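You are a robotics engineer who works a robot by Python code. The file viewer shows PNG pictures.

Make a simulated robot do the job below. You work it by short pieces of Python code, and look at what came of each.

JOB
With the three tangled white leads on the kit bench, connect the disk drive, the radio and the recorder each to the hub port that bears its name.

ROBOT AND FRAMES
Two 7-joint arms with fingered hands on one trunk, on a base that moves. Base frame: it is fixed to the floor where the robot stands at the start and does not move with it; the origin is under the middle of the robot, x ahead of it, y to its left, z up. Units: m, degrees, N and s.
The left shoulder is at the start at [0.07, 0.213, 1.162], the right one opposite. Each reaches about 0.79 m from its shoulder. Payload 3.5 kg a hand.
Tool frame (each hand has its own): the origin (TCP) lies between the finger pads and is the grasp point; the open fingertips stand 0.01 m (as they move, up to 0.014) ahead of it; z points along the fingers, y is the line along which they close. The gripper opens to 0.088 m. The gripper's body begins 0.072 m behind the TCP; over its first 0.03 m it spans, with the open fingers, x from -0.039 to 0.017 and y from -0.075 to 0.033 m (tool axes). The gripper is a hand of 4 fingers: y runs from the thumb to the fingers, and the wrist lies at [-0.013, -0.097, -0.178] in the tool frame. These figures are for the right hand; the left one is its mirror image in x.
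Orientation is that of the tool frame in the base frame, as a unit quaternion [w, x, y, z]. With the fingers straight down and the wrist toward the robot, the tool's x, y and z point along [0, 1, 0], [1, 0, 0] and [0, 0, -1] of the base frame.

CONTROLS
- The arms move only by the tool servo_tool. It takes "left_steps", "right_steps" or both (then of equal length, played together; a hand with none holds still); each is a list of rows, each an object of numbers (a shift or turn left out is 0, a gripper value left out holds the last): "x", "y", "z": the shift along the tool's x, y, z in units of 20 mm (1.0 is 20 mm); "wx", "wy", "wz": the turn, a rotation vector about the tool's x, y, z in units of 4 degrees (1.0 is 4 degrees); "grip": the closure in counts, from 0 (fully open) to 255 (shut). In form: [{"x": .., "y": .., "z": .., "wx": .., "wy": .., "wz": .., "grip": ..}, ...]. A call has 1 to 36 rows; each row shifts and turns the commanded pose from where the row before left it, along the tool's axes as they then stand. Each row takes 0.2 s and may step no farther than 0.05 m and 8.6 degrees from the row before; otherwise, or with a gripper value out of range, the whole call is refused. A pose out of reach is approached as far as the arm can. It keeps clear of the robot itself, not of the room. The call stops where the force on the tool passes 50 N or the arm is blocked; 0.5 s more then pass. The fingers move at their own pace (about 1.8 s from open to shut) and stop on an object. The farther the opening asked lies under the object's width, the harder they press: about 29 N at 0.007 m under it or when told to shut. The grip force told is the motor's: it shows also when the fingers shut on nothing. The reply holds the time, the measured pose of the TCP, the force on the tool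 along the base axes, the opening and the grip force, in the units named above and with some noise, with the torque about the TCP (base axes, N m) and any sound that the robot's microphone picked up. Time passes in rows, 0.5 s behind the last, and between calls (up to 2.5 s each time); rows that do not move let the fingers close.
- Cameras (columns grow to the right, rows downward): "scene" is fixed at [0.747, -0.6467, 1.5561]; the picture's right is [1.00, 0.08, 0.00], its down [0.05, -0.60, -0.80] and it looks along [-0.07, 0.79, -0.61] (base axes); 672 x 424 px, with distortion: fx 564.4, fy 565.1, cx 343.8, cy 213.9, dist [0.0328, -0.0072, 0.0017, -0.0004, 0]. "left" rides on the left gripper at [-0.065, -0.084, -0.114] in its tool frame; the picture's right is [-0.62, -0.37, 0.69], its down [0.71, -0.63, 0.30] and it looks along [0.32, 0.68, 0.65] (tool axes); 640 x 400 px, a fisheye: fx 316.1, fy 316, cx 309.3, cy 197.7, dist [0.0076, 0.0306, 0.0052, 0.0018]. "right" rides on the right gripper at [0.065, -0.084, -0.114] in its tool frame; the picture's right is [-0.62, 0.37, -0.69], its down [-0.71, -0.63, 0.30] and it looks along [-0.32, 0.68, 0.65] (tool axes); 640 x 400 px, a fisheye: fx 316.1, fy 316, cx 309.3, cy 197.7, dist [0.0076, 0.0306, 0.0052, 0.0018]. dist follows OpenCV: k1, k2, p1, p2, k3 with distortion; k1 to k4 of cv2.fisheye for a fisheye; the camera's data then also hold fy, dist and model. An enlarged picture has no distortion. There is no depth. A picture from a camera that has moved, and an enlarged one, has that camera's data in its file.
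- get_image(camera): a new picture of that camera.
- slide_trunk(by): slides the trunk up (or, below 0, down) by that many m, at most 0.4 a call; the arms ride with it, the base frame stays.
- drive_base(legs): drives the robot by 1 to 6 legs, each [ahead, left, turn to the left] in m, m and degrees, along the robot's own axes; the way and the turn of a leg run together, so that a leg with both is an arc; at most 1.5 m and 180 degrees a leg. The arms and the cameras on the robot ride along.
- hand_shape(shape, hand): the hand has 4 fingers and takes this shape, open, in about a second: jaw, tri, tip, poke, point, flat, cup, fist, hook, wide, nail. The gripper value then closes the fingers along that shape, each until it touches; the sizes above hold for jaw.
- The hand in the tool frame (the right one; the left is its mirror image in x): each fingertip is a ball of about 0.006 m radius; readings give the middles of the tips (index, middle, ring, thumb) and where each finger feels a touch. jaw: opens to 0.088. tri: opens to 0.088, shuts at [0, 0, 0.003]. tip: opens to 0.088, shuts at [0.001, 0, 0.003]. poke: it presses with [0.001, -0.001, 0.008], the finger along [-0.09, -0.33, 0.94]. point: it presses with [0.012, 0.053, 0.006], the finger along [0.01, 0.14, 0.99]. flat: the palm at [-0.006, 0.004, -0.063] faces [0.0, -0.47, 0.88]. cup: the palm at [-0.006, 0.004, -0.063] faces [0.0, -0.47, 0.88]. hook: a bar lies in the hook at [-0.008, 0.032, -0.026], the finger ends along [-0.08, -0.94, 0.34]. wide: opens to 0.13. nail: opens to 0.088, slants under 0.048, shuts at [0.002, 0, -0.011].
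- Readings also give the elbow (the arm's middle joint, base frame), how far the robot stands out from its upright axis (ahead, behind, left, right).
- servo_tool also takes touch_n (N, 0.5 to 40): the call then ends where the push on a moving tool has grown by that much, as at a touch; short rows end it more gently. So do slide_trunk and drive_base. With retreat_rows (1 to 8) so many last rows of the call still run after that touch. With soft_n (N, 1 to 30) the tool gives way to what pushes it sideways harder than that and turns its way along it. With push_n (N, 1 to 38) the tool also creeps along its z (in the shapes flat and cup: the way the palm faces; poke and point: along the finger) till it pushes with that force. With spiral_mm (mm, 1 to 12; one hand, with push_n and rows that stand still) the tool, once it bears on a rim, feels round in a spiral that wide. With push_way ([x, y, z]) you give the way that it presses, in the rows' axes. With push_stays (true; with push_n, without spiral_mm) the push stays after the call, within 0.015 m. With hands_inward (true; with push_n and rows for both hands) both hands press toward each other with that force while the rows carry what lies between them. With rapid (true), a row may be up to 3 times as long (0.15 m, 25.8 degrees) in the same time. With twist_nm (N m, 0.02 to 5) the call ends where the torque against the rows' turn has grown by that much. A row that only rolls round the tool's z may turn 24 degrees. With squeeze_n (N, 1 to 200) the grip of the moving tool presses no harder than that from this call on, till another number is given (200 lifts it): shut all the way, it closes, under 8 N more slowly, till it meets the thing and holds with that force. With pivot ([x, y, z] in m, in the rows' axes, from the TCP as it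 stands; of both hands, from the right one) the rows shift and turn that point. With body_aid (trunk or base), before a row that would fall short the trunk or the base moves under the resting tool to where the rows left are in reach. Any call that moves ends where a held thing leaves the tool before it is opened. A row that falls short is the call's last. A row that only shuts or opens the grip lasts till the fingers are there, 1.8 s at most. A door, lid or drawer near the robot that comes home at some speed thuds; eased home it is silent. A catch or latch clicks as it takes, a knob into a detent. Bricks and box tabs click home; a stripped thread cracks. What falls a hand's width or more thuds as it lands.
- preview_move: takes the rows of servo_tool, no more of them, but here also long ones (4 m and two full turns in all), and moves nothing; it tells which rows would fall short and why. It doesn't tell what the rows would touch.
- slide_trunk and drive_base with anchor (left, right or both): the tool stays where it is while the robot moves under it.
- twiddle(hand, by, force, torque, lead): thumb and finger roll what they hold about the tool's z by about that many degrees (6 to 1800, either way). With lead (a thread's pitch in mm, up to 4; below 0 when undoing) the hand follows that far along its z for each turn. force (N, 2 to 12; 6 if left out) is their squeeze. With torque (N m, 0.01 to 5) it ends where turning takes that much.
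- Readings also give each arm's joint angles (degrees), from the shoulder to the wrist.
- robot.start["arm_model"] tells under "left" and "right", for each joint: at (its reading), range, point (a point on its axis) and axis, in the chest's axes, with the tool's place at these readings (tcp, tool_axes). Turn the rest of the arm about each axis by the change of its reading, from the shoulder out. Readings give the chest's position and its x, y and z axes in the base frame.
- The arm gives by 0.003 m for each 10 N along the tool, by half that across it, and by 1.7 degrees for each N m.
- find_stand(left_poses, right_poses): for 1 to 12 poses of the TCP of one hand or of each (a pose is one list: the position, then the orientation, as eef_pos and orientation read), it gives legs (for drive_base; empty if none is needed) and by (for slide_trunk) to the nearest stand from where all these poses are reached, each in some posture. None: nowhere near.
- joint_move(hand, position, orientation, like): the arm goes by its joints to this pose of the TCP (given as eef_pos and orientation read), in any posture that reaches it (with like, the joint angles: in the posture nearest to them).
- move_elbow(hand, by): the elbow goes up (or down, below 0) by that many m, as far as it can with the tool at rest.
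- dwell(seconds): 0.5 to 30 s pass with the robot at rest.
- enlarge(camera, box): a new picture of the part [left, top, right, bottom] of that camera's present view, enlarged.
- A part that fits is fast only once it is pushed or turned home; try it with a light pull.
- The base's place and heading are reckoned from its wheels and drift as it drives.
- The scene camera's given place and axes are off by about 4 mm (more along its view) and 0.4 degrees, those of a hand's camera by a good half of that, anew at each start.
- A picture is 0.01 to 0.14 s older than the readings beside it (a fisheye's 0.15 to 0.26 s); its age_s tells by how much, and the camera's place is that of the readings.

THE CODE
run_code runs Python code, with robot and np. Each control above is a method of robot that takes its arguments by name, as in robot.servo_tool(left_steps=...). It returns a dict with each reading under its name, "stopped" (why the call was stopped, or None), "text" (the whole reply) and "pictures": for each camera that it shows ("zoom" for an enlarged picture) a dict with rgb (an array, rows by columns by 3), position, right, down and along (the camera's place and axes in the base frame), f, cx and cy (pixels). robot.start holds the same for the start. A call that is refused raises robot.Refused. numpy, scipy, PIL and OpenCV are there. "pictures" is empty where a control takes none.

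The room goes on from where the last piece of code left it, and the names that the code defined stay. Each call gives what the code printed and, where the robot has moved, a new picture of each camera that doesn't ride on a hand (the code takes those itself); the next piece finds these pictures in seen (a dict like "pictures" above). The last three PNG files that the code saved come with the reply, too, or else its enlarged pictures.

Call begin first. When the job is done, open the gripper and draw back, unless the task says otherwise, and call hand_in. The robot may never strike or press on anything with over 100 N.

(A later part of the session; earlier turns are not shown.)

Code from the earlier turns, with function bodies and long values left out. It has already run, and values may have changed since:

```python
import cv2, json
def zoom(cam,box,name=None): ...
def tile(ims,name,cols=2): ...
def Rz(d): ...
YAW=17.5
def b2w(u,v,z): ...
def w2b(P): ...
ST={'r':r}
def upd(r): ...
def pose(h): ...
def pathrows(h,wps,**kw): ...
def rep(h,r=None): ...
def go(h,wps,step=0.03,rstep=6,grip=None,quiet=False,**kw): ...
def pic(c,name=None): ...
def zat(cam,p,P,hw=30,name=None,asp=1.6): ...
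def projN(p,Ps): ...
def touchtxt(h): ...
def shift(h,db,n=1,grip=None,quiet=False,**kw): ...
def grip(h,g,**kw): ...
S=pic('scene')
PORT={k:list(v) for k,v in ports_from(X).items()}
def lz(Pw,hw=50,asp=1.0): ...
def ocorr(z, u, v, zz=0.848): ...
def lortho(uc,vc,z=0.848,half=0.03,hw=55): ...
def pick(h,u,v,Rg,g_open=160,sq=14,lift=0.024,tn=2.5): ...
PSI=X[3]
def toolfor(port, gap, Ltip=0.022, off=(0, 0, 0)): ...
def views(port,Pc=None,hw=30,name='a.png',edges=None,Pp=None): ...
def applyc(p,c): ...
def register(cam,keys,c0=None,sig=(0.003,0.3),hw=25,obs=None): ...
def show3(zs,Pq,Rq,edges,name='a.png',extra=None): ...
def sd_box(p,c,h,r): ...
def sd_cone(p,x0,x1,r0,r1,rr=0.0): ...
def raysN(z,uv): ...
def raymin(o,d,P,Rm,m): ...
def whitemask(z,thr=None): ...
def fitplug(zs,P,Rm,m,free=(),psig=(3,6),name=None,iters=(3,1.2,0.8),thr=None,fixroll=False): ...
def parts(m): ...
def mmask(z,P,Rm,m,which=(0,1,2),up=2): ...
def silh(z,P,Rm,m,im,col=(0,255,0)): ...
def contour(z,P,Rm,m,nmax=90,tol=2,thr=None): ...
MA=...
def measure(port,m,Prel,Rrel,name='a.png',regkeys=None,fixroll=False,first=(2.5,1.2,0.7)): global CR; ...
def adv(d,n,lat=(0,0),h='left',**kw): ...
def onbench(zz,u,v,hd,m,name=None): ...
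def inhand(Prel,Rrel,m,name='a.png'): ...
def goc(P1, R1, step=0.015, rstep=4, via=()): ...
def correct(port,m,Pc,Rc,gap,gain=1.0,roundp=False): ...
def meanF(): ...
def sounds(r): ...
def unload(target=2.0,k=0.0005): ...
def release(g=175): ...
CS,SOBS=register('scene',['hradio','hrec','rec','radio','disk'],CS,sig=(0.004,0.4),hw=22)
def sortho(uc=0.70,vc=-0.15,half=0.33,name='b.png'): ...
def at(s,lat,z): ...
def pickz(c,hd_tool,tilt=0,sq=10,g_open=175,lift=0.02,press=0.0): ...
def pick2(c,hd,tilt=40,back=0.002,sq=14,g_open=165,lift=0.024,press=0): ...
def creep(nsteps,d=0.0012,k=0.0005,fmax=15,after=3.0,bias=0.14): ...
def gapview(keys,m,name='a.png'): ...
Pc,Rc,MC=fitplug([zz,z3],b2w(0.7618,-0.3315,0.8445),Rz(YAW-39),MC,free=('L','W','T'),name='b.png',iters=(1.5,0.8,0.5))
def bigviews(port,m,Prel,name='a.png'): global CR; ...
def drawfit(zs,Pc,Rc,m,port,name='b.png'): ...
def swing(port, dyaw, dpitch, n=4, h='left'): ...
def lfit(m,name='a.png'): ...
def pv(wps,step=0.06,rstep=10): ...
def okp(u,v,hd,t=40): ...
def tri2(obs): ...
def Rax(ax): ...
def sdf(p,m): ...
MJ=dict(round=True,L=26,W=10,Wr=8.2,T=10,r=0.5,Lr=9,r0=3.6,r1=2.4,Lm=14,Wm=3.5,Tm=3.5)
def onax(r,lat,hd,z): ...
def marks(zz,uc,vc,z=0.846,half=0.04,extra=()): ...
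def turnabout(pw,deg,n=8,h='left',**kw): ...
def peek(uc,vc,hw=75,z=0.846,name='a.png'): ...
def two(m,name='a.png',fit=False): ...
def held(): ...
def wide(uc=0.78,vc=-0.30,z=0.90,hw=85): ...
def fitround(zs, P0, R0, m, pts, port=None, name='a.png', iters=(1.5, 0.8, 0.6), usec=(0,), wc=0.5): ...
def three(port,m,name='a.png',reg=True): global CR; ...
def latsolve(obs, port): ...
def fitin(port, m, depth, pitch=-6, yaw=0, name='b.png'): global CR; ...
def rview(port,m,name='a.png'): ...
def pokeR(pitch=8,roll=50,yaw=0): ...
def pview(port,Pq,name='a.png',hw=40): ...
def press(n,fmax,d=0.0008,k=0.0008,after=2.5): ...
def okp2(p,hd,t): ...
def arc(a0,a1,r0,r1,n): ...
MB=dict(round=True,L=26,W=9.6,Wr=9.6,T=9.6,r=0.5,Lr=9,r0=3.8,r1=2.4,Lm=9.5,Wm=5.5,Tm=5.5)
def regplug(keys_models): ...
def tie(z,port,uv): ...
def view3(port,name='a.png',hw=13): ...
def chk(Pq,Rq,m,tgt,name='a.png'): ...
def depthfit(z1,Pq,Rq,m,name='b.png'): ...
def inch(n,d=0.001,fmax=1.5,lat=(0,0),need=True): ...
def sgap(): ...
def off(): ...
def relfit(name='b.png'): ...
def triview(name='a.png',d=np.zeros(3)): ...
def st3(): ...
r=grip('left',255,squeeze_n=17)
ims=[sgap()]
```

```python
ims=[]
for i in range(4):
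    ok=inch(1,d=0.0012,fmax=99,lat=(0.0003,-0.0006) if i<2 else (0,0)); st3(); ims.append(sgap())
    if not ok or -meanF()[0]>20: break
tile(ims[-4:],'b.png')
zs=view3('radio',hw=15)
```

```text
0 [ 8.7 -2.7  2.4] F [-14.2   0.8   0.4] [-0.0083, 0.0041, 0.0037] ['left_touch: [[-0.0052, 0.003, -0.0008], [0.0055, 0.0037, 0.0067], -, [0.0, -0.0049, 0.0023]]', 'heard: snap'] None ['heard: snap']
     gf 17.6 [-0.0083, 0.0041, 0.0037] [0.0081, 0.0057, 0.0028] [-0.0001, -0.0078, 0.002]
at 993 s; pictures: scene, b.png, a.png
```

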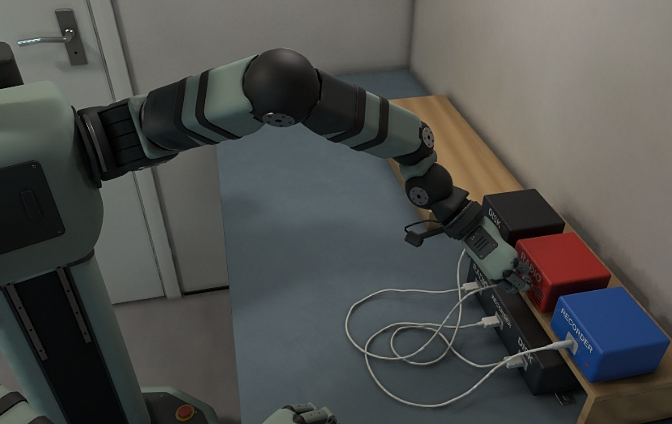

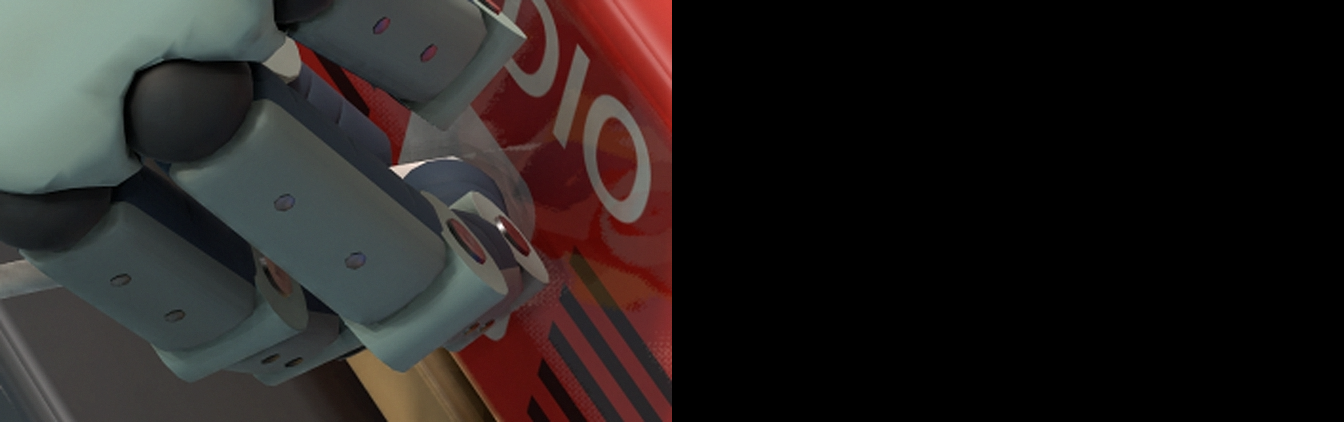

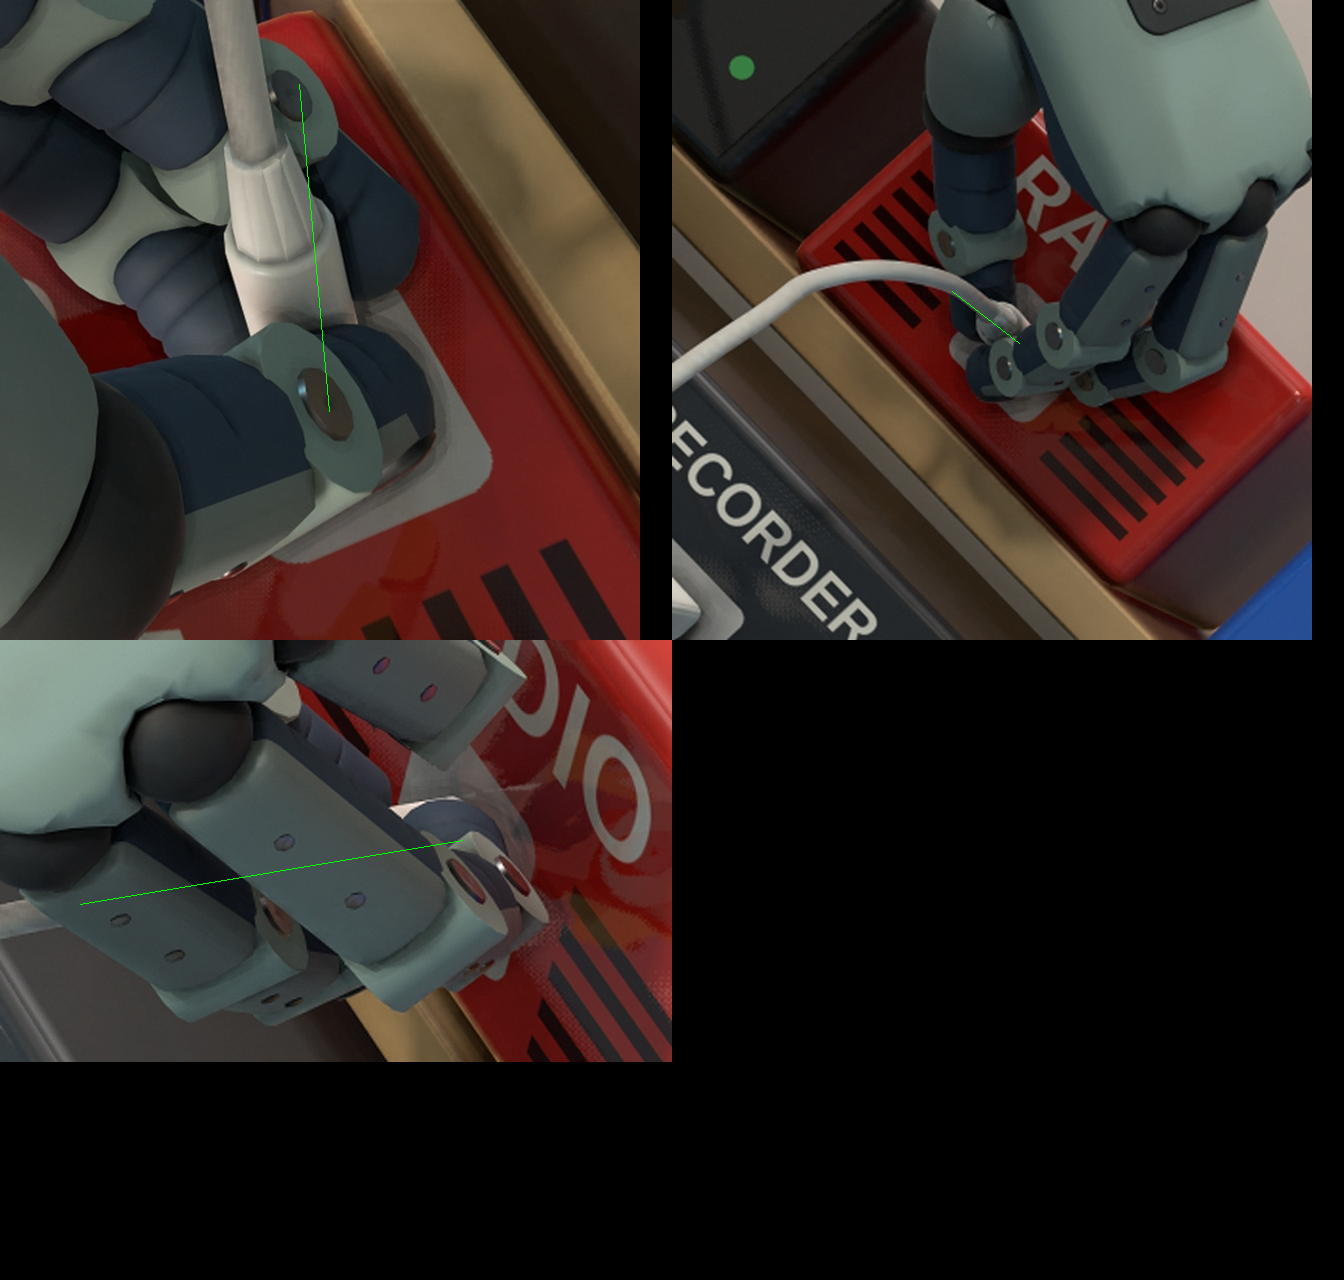

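```python
ims=[]
for i in range(2):
    ok=inch(1,d=0.001,fmax=99,lat=(0.0002,-0.0003)); st3(); ims.append(sgap())
    if -meanF()[0]>17.5 or not ok: break
unload(2.0); st3(); ims.append(sgap())
tile(ims[-4:],'b.png')
zs=view3('radio',hw=15)
```

```text
0 [ 8.9 -3.   2.3] F [-15.9   1.5   0.3] [-0.0083, 0.0041, 0.0037] ['left_touch: [[-0.0055, 0.0024, -0.0004], [0.007, 0.0044, 0.0075], -, [0.0002, -0.0047, 0.0021]]'] None []
     gf 16.9 [-0.0083, 0.0041, 0.0037] [0.0081, 0.0057, 0.0028] [-0.0001, -0.0078, 0.002]
0 [ 8.9 -2.9  2.3] F [-16.6   0.4   0.4] [-0.0083, 0.0041, 0.0037] ['left_touch: [[-0.0058, 0.0033, -0.0006], [0.0065, 0.0042, 0.0073], -, [0.0001, -0.0055, 0.0015]]'] None []
     gf 16.7 [-0.0083, 0.0041, 0.0037] [0.0081, 0.0057, 0.0028] [-0.0001, -0.0078, 0.002]
0 [ 8.9 -2.8  2.3] F [-13.5   0.4   0.5] None []
1 [ 8.5 -2.5  2.4] F [-7.8 -1.7 -0. ] None []
2 [10.7 -1.3  2.7] F [-3.3 -1.   0.4] None []
3 [ 8.  -2.5  1.5] F [ 0.  -0.8 -0. ] None []
4 [ 8.  -2.4  1.5] F [ 1.1 -0.4  0.8] None []
5 [ 7.9 -2.4  1.7] F [ 2.7  0.3 -0.1] None []
     gf 17.1 [-0.0072, 0.0038, 0.0027] [0.0103, 0.0058, 0.003] [0.002, -0.0081, 0.002]
at 1000 s; pictures: scene, b.png, a.png
```

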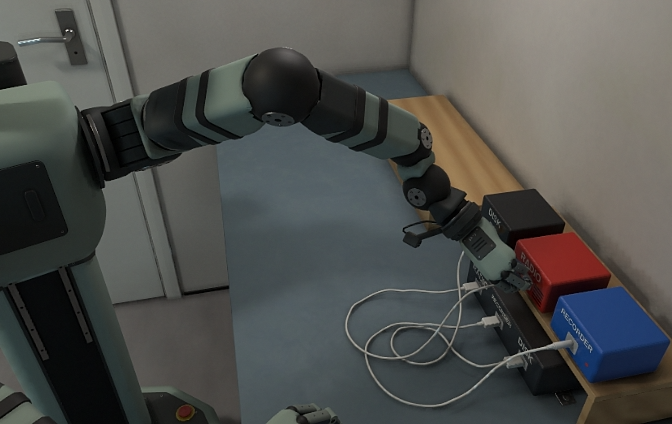

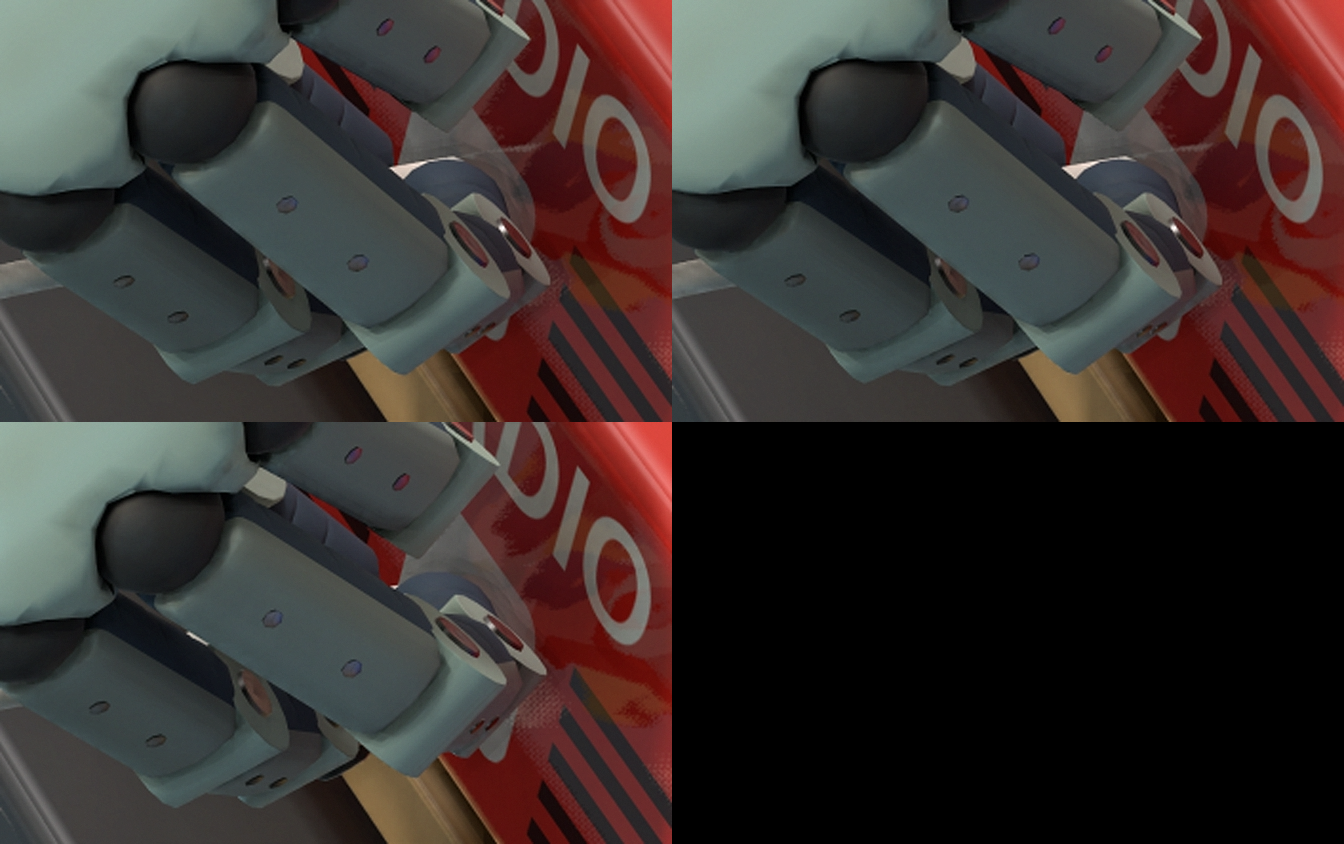

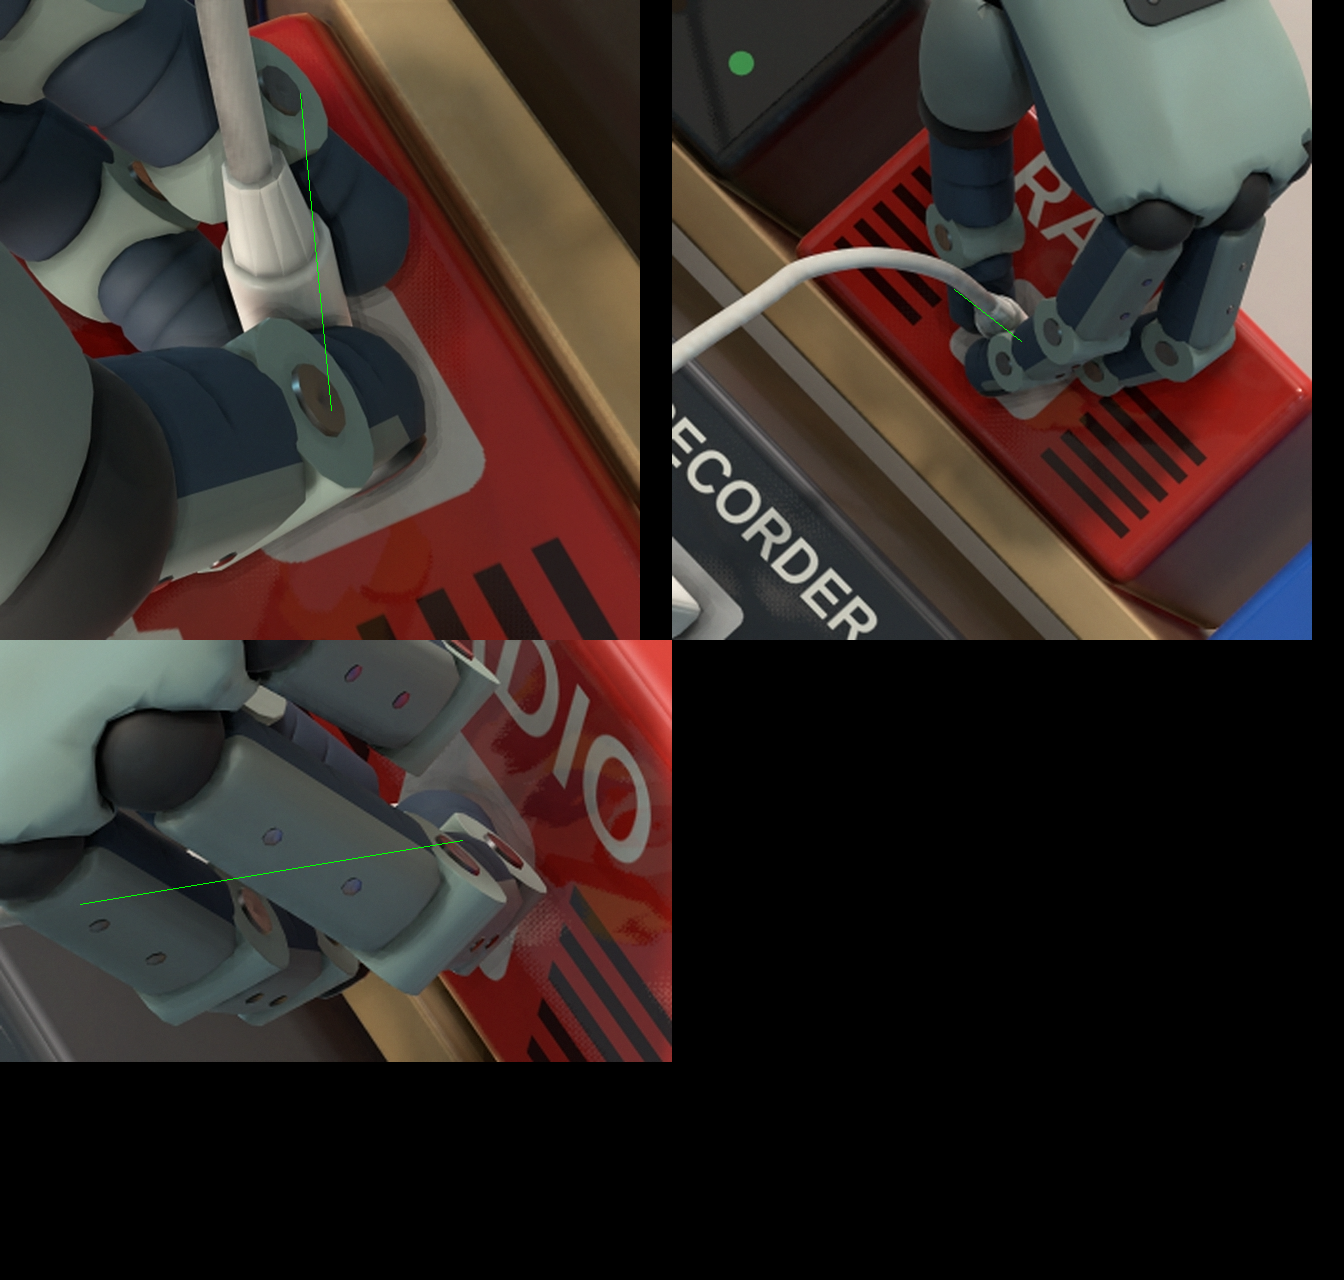

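```python
r=upd(robot.servo_tool(left_steps=[{'grip':x} for x in (230,220,210,200,190)]+[{},{}])); rep('left'); print(sounds(r),touchtxt('left'),r['left_fingertips'])
if not touchtxt('left'):
    r=shift('left',(-0.008,0,0.018),n=4,touch_n=3); print(sounds(r))
    if not r['stopped']:
        r=shift('left',(-0.03,0,0.04),n=4,touch_n=4); print(sounds(r))
gapview(['radio','rec','disk'],{'radio':MB,'rec':MJ,'disk':MC},'a.png')
gapview(['hradio','hrec','hdisk'],MA,'b.png')
```

```text
t=1002.3 left b=[ 0.9216 -0.2724  0.9543] F=[0.1, 0.0, -0.2] mean=[0.87, 0.16, 0.07] open=0.0235 gf=0.1 q=[124.  21. -60.  93. -46.  28. -63.] stop=None
[] [] [[-0.0072, 0.0168, 0.0028], [0.0079, 0.0172, 0.0029], [0.0213, -0.0054, -0.0475], [0.0004, -0.018, 0.0022]]
t=1003.6 left b=[ 0.9133 -0.2721  0.9718] F=[0.0, 0.3, 0.0] mean=None open=0.0235 gf=0.1 q=[126.  18. -61.  96. -47.  28. -63.] stop=None
[]
t=1006.0 left b=[ 0.8837 -0.2718  1.0129] F=[1.0, 0.5, -0.4] mean=None open=0.0235 gf=0.1 q=[133.  12. -65. 104. -49.  25. -64.] stop=None
[]
at 1006 s; pictures: scene, a.png, b.png
```

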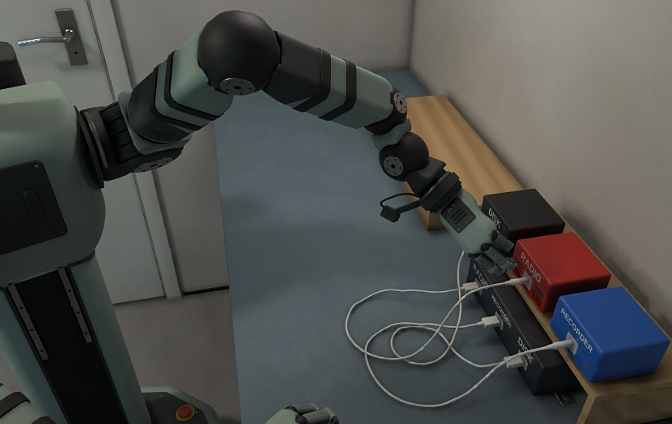

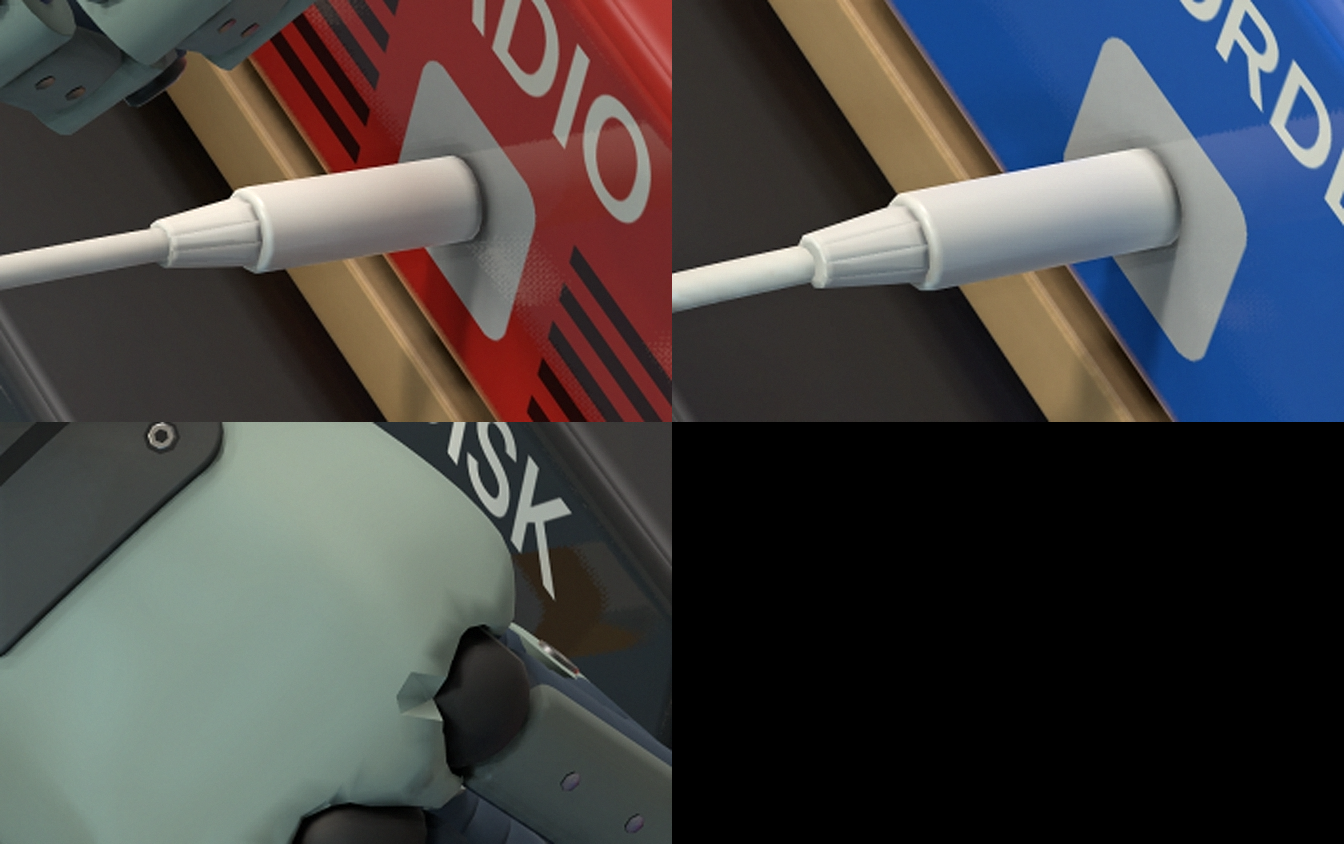

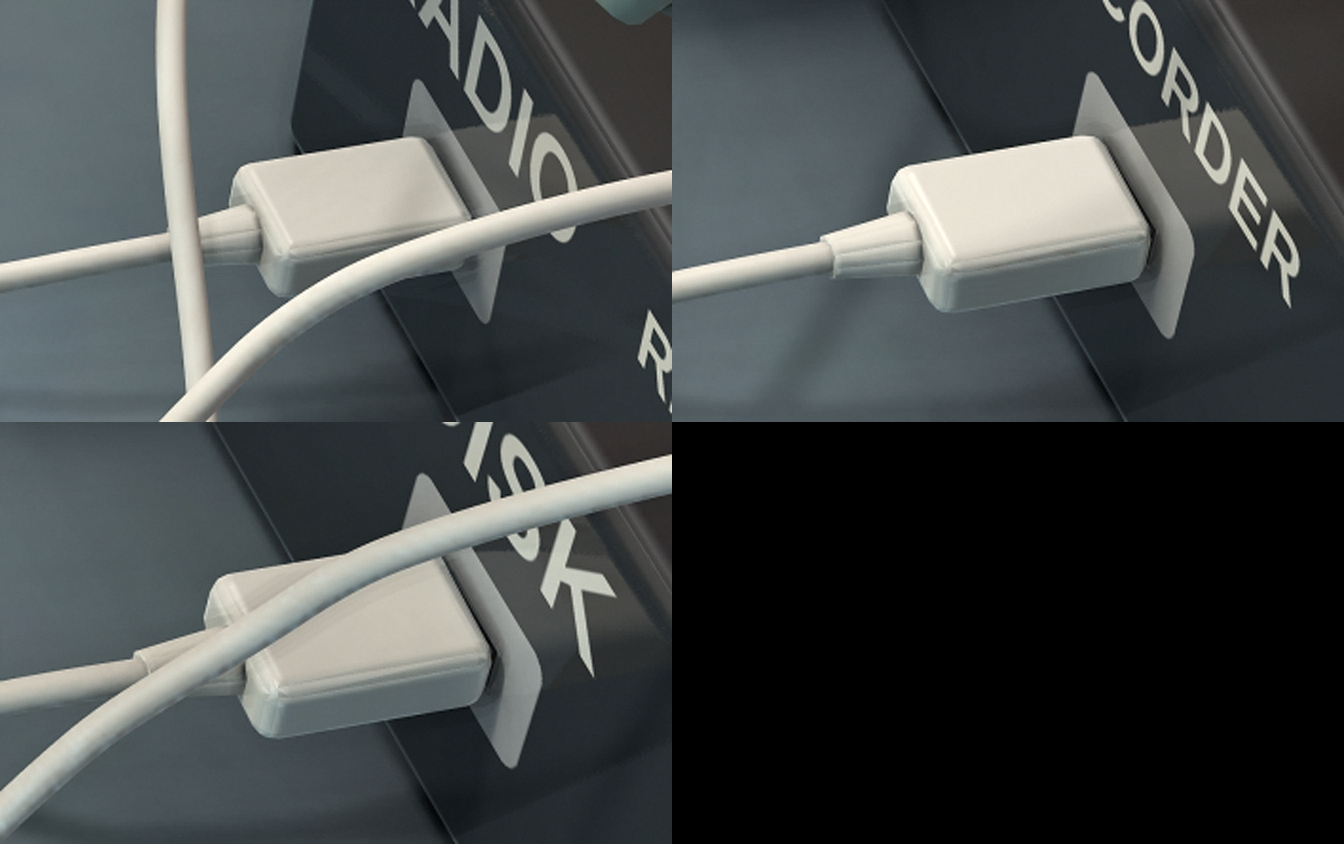

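```python
P,Rm=pose('left')
wp=[(b2w(0.82,-0.25,1.05),Rm),(b2w(0.74,-0.17,1.06),Rm)]
pv(wp)
r=go('left',wp,step=0.025,touch_n=6); print(sounds(r))
r=grip('left',0,squeeze_n=200)
gapview(['disk','hradio','hrec','hdisk'],{'disk':MC,'hradio':MA,'hrec':MA,'hdisk':MA},'a.png')
z=zoom('scene',[320,180,672,420],'b.png')
p=pic('left'); from PIL import Image; Image.fromarray(p['rgb'].astype(np.uint8)).resize((1280,800)).save('c.png')
```

```text
4 every row is in reach
t=1014.1 left b=[ 0.7396 -0.1721  1.0596] F=[0.6, -1.1, -0.6] mean=None open=0.0235 gf=0.0 q=[ 156.    1.  -82.  144.  -64.   18. -100.] stop=None
   err mm [-0.4 -2.1 -0.4] deg 0.0
[]
t=1016.1 left b=[ 0.7396 -0.1723  1.0594] F=[0.4, 0.9, 0.1] mean=[0.1, -0.16, -0.03] open=0.0847 gf=0.0 q=[ 156.    1.  -82.  144.  -64.   18. -100.] stop=None
[[-0.0071, 0.047, 0.0032], [0.0071, 0.0496, 0.0028], [0.0213, -0.0054, -0.0475], [0.0007, -0.0507, 0.001]] []
at 1016 s; pictures: scene, a.png, b.png, c.png
```

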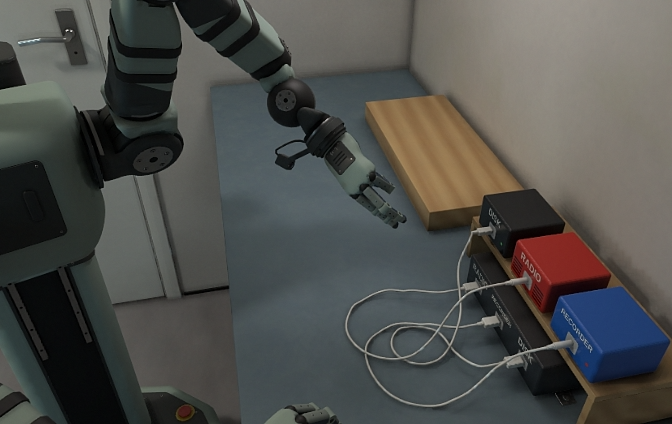

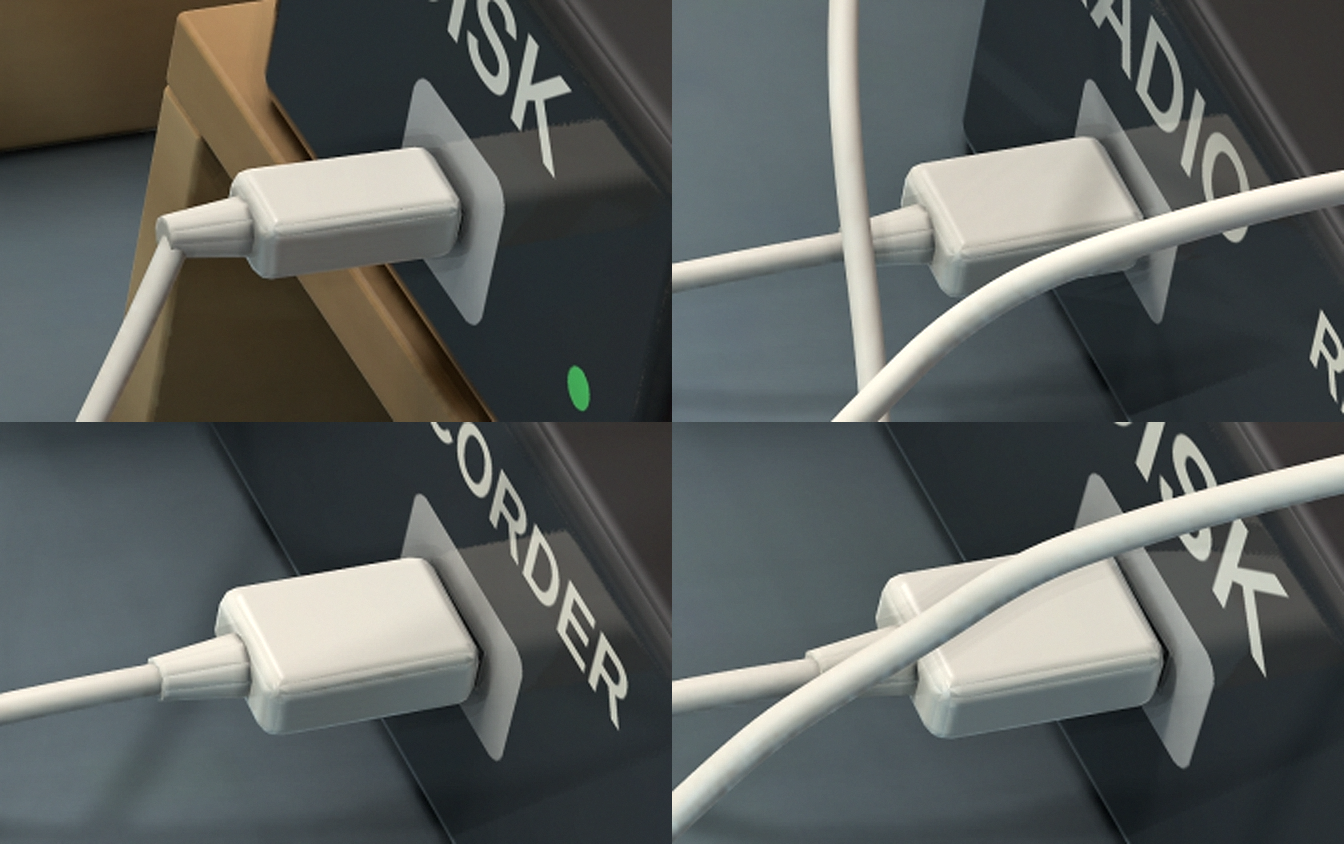

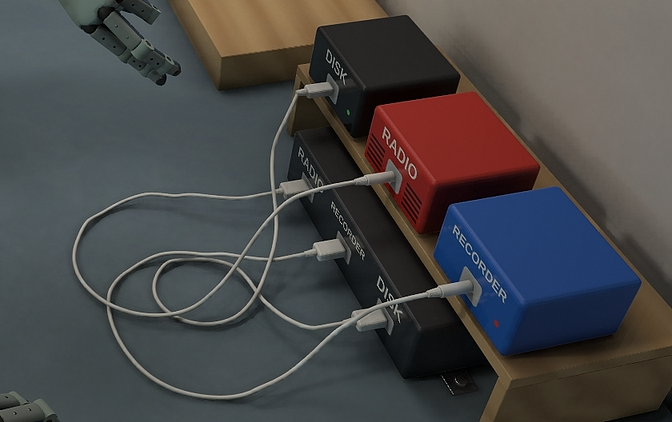

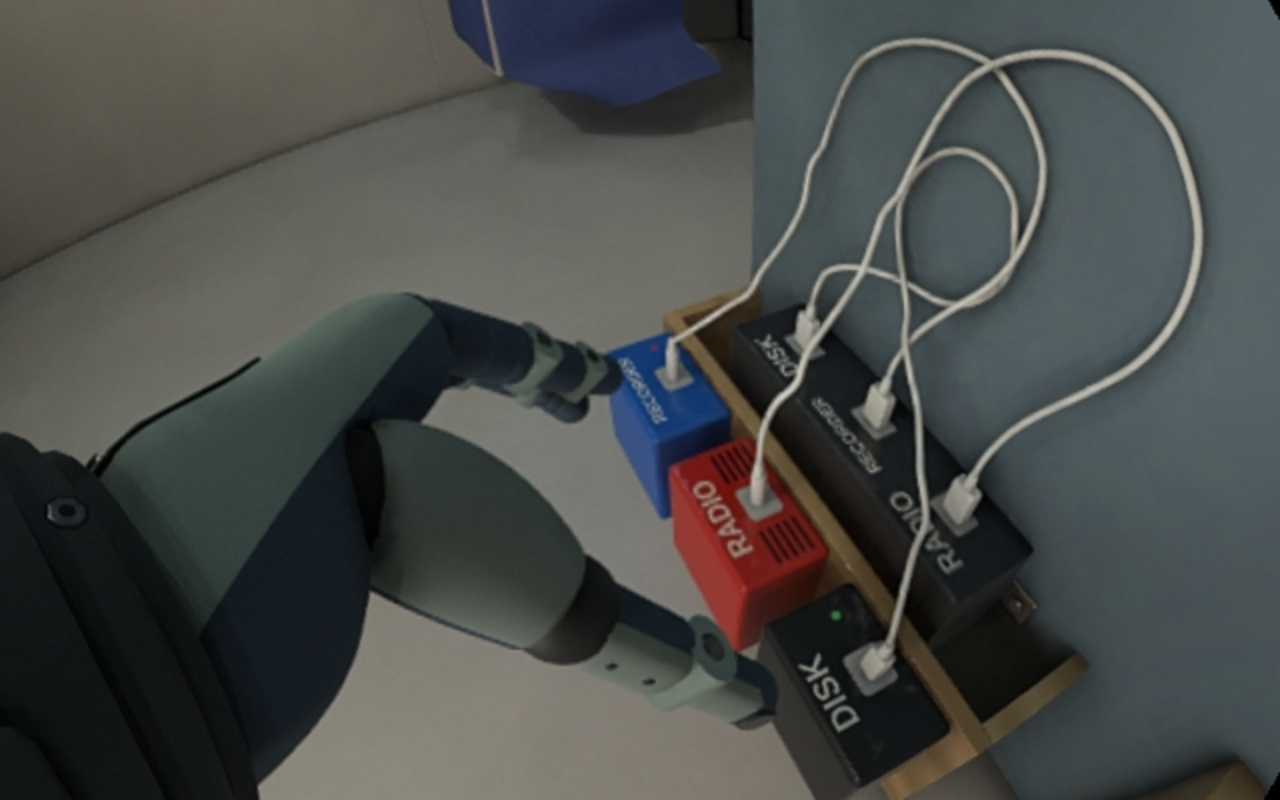

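```python
print(MA,MC)
Rp=Rz(YAW+PSI); ims=[]
for k,m in (('hradio',MA),('hrec',MA),('hdisk',MA),('disk',MC)):
    A=b2w(*PORT[k]); Pq=A-(m['L']/2)/1000*Rp[:,0]
    z=applyc(zat('scene',applyc(S,CS),Pq,15),CS)
    im=np.clip(z['rgb']*1.5,0,255).astype(np.uint8)
    cs,_=cv2.findContours(mmask(z,Pq,Rp,m,(0,1),1),cv2.RETR_EXTERNAL,cv2.CHAIN_APPROX_NONE); cv2.drawContours(im,cs,-1,(0,255,0),1)
    q=projN(z,np.array([A+Rp@np.array([0,a,b]) for a,b in ((-.015,-.012),(.015,-.012),(.015,.012),(-.015,.012))]))
    cv2.polylines(im,[q.astype(np.int32)],True,(255,0,0),1); ims.append(im)
tile(ims,'a.png')
rep('right'); P,Rm=pose('right'); print(np.round(Rz(YAW).T@Rm,2)); print(ST['r']['text'][:2500])
```

```text
{'round': False, 'L': 25, 'W': 16, 'T': 9, 'r': 1.8, 'Lr': 9, 'r0': 3.5, 'r1': 2.4, 'Lm': 10, 'Wm': 12, 'Tm': 4.8} {'round': False, 'L': 25, 'W': 12.2, 'T': 8.8, 'r': 1.8, 'Lr': 9, 'r0': 3.3, 'r1': 2.4, 'Lm': 6.5, 'Wm': 8.3, 'Tm': 2.6}
t=1016.1 right b=[ 0.5869 -0.4734  0.9716] F=[-0.5, -0.4, 0.3] mean=[0.0, 0.12, 0.16] open=0.0069 gf=0.2 q=[ 76. -19.  78.  14. -17. -58. -84.] stop=None
[[-0.4   0.59  0.7 ]
 [ 0.91  0.24  0.33]
 [ 0.03  0.78 -0.63]]
t: 1016.1
left_eef_pos: [0.7572, 0.0581, 1.0594]
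left_orientation: [-0.065, 0.901, 0.148, 0.402]
left_wrist_force: [0.4, 0.9, 0.1]
left_mean force: [0.1, -0.16, -0.03]
left_ft_torque: [-0.03, 0.01, 0.01]
left_opening: 0.0847
left_grasp_force: 0.0
left_shape: tri
left_fingertips: [[-0.0071, 0.047, 0.0032], [0.0071, 0.0496, 0.0028], [0.0213, -0.0054, -0.0475], [0.0007, -0.0507, 0.001]]
left_joint angles: [155.9, 1.3, -82.1, 144.0, -63.9, 17.6, -99.9]
left_elbow: [0.4806, 0.0166, 1.399]
right_eef_pos: [0.7021, -0.275, 0.9716]
right_orientation: [0.166, 0.377, 0.82, 0.396]
right_wrist_force: [-0.5, -0.4, 0.3]
right_mean force: [0.0, 0.12, 0.16]
right_ft_torque: [0.0, 0.01, 0.01]
right_opening: 0.0069
right_grasp_force: 0.2
right_shape: tri
right_fingertips: [[0.0076, 0.0086, 0.0032], [-0.0072, 0.008, 0.0027], [-0.0212, -0.007, -0.0475], [0.0, -0.0095, 0.0026]]
right_joint angles: [76.1, -18.8, 77.6, 14.2, -17.4, -58.5, -84.3]
right_elbow: [0.2921, -0.2999, 1.0594]
left joints allow a turn about the tool's z of: [120.0, 0.0]
trunk travel left (down, up): [-0.696, 0.144]
robot x, y, heading: [0.1636, 0.0154, -52.6]
stands out: [0.63, 0.265, 0.52, 0.278]
chest position: [0.1675, 0.0166, 1.1314]
chest axes: [[0.612, -0.7908, -0.003], [0.7908, 0.612, -0.0016], [0.0031, -0.0014, 1.0]]
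at 1016 s; pictures: a.png
```

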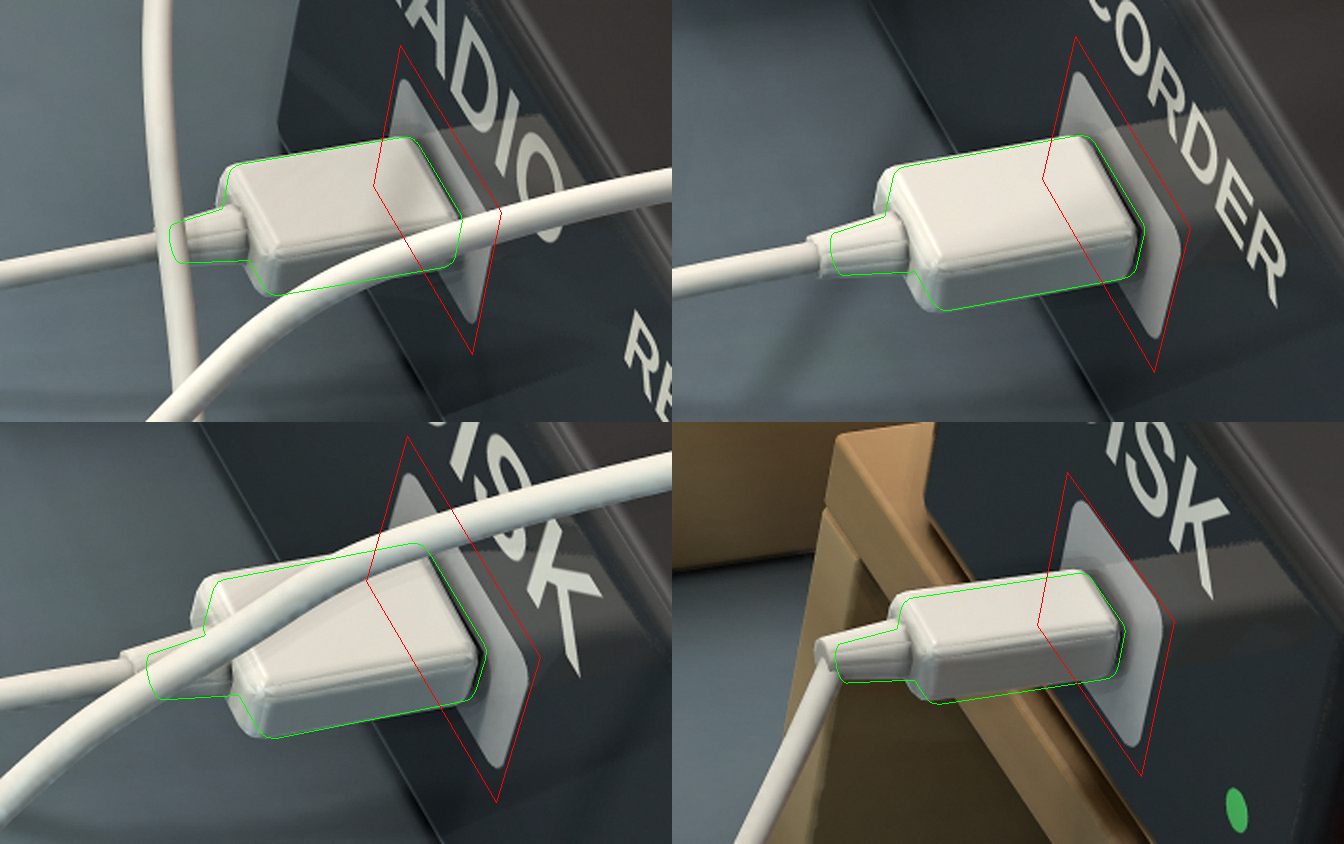

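```python
r=grip('right',0)
P,Rm=pose('right'); rows,_,_=pathrows('right',[(P+b2w(-0.04,0,0.06),Rm)],step=0.02,rstep=6)
pr=robot.preview_move(right_steps=rows); print(pr['text'].split('\n')[0][:300])
if 'every row is in reach' in pr['text']:
    r=upd(robot.servo_tool(right_steps=rows,touch_n=6)); rep('right'); print(sounds(r))
r=upd(robot.dwell(seconds=5)); print(sounds(r),touchtxt('left'),touchtxt('right')); rep('left'); rep('right')
gapview(['disk','radio','rec'],{'disk':MC,'radio':MB,'rec':MJ},'a.png')
gapview(['hradio','hrec','hdisk'],MA,'b.png')
s0=robot.start['pictures']['scene']['rgb'].astype(np.uint8); s1=pic('scene')['rgb'].astype(np.uint8)
Image.fromarray(np.hstack([s0,s1])).save('c.png')
```

```text
t=1021.9 right b=[ 0.5869 -0.4734  0.9716] F=[0.7, 0.7, 0.6] mean=[-0.04, 0.06, 0.05] open=0.0809 gf=0.1 q=[ 76. -19.  78.  14. -17. -58. -84.] stop=None
[[0.0076, 0.0498, 0.0016], [-0.0072, 0.0495, 0.0038], [-0.0212, -0.007, -0.0475], [-0.0002, -0.0499, 0.0011]] []
every row is in reach
t=1025.8 right b=[ 0.5459 -0.4723  1.0325] F=[-1.1, 0.4, 0.8] mean=None open=0.0809 gf=0.1 q=[ 90.   1.  67.  52. -28. -40. -72.] stop=None
[]
[] [] []
t=1031.1 left b=[ 0.7396 -0.1723  1.0594] F=[0.2, -0.7, -0.7] mean=[0.01, -0.01, -0.06] open=0.0847 gf=0.1 q=[ 156.    2.  -82.  144.  -64.   18. -100.] stop=None
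t=1031.1 right b=[ 0.546  -0.4722  1.0323] F=[-0.1, -0.2, 0.8] mean=[-0.08, -0.02, 0.06] open=0.0809 gf=0.1 q=[ 90.   1.  67.  52. -28. -40. -72.] stop=None
at 1036 s; pictures: scene, a.png, b.png, c.png
```

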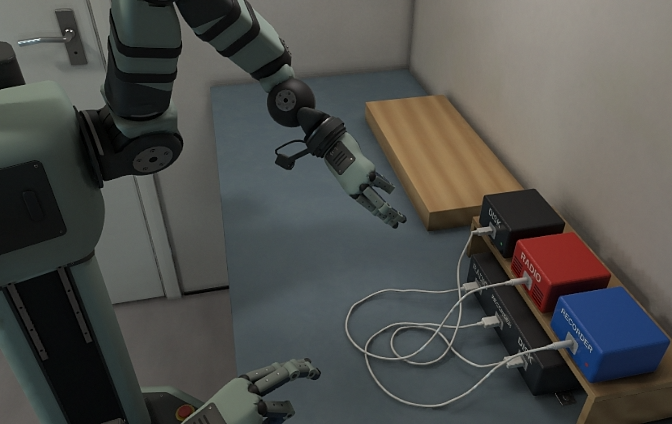

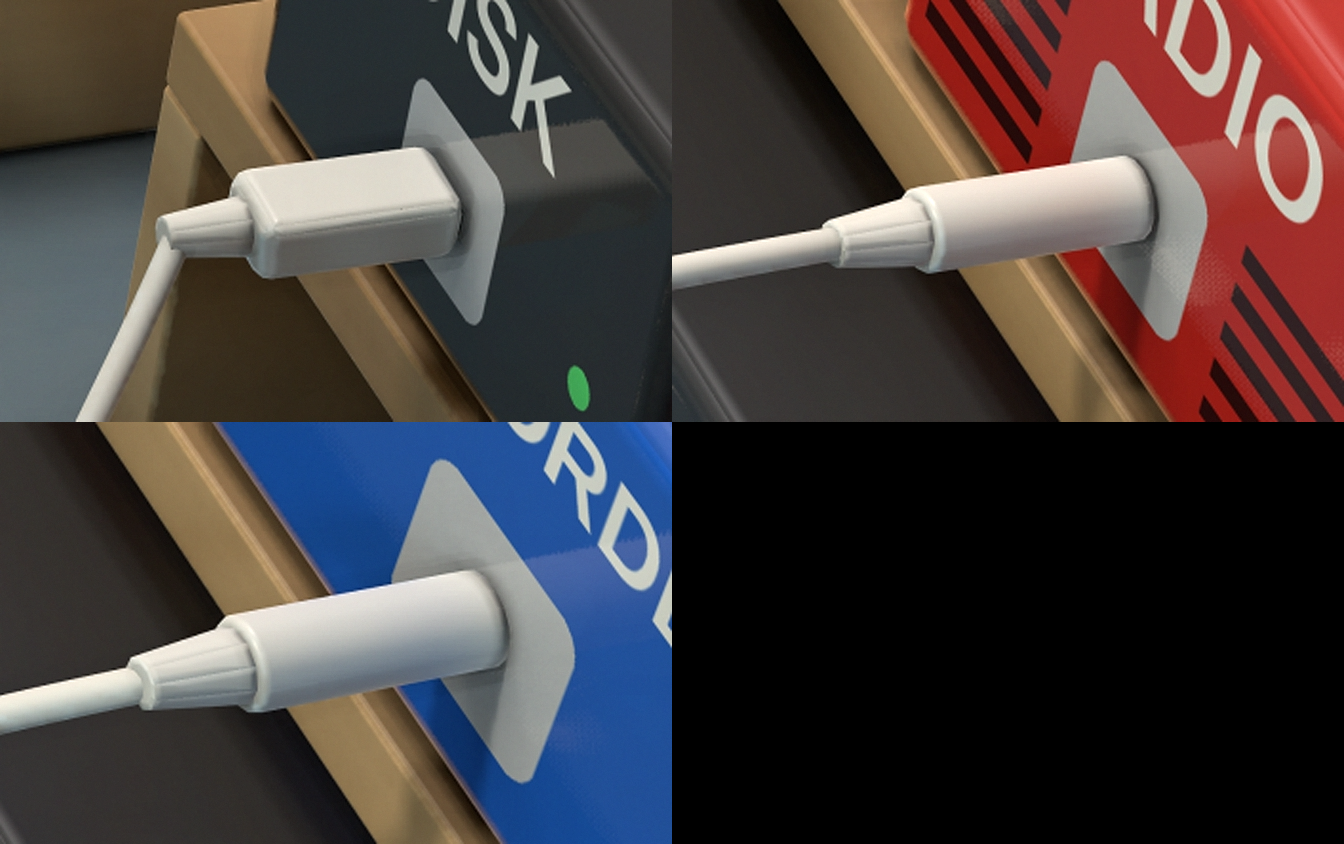

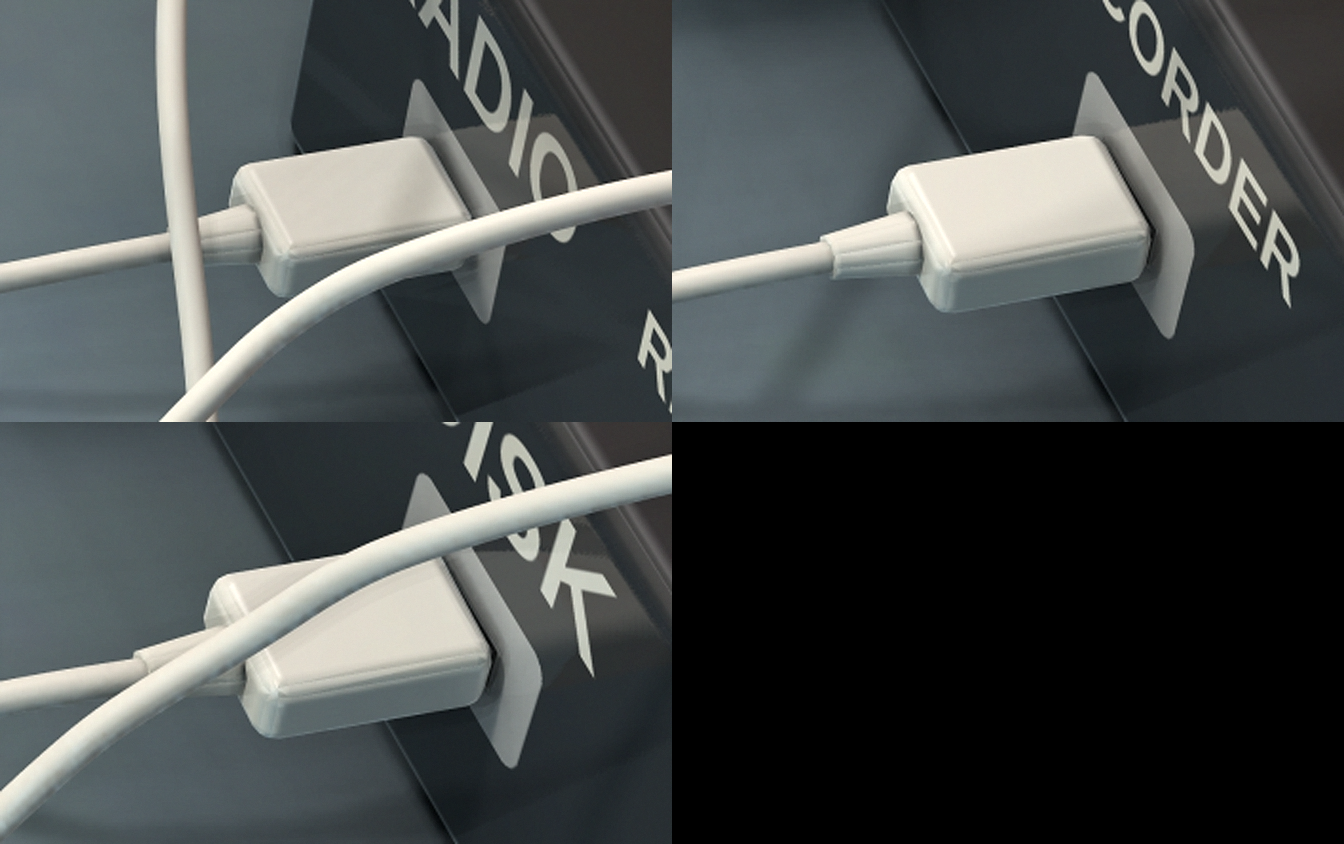

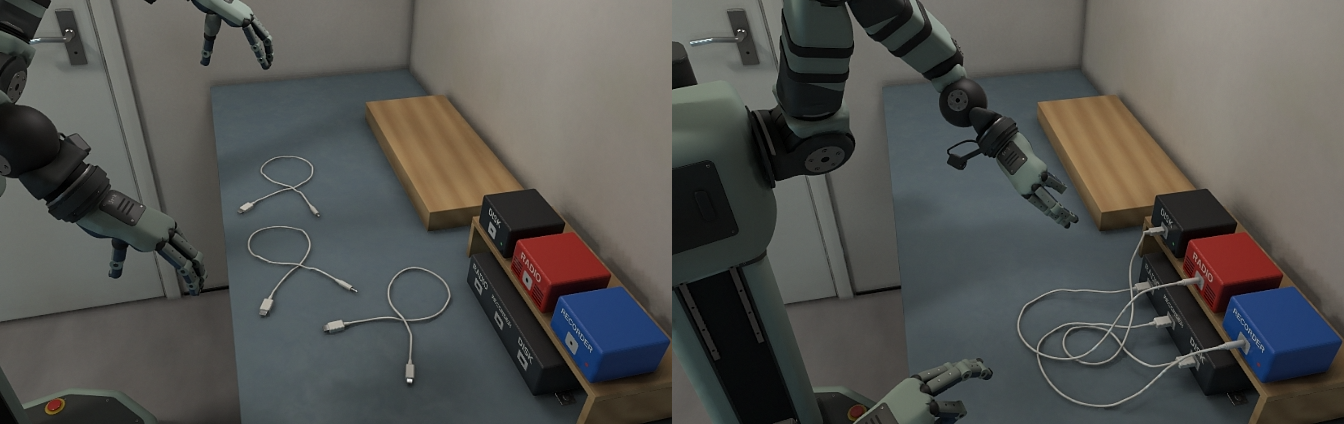

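Request:
hand_in()

```text
Handed in.
```

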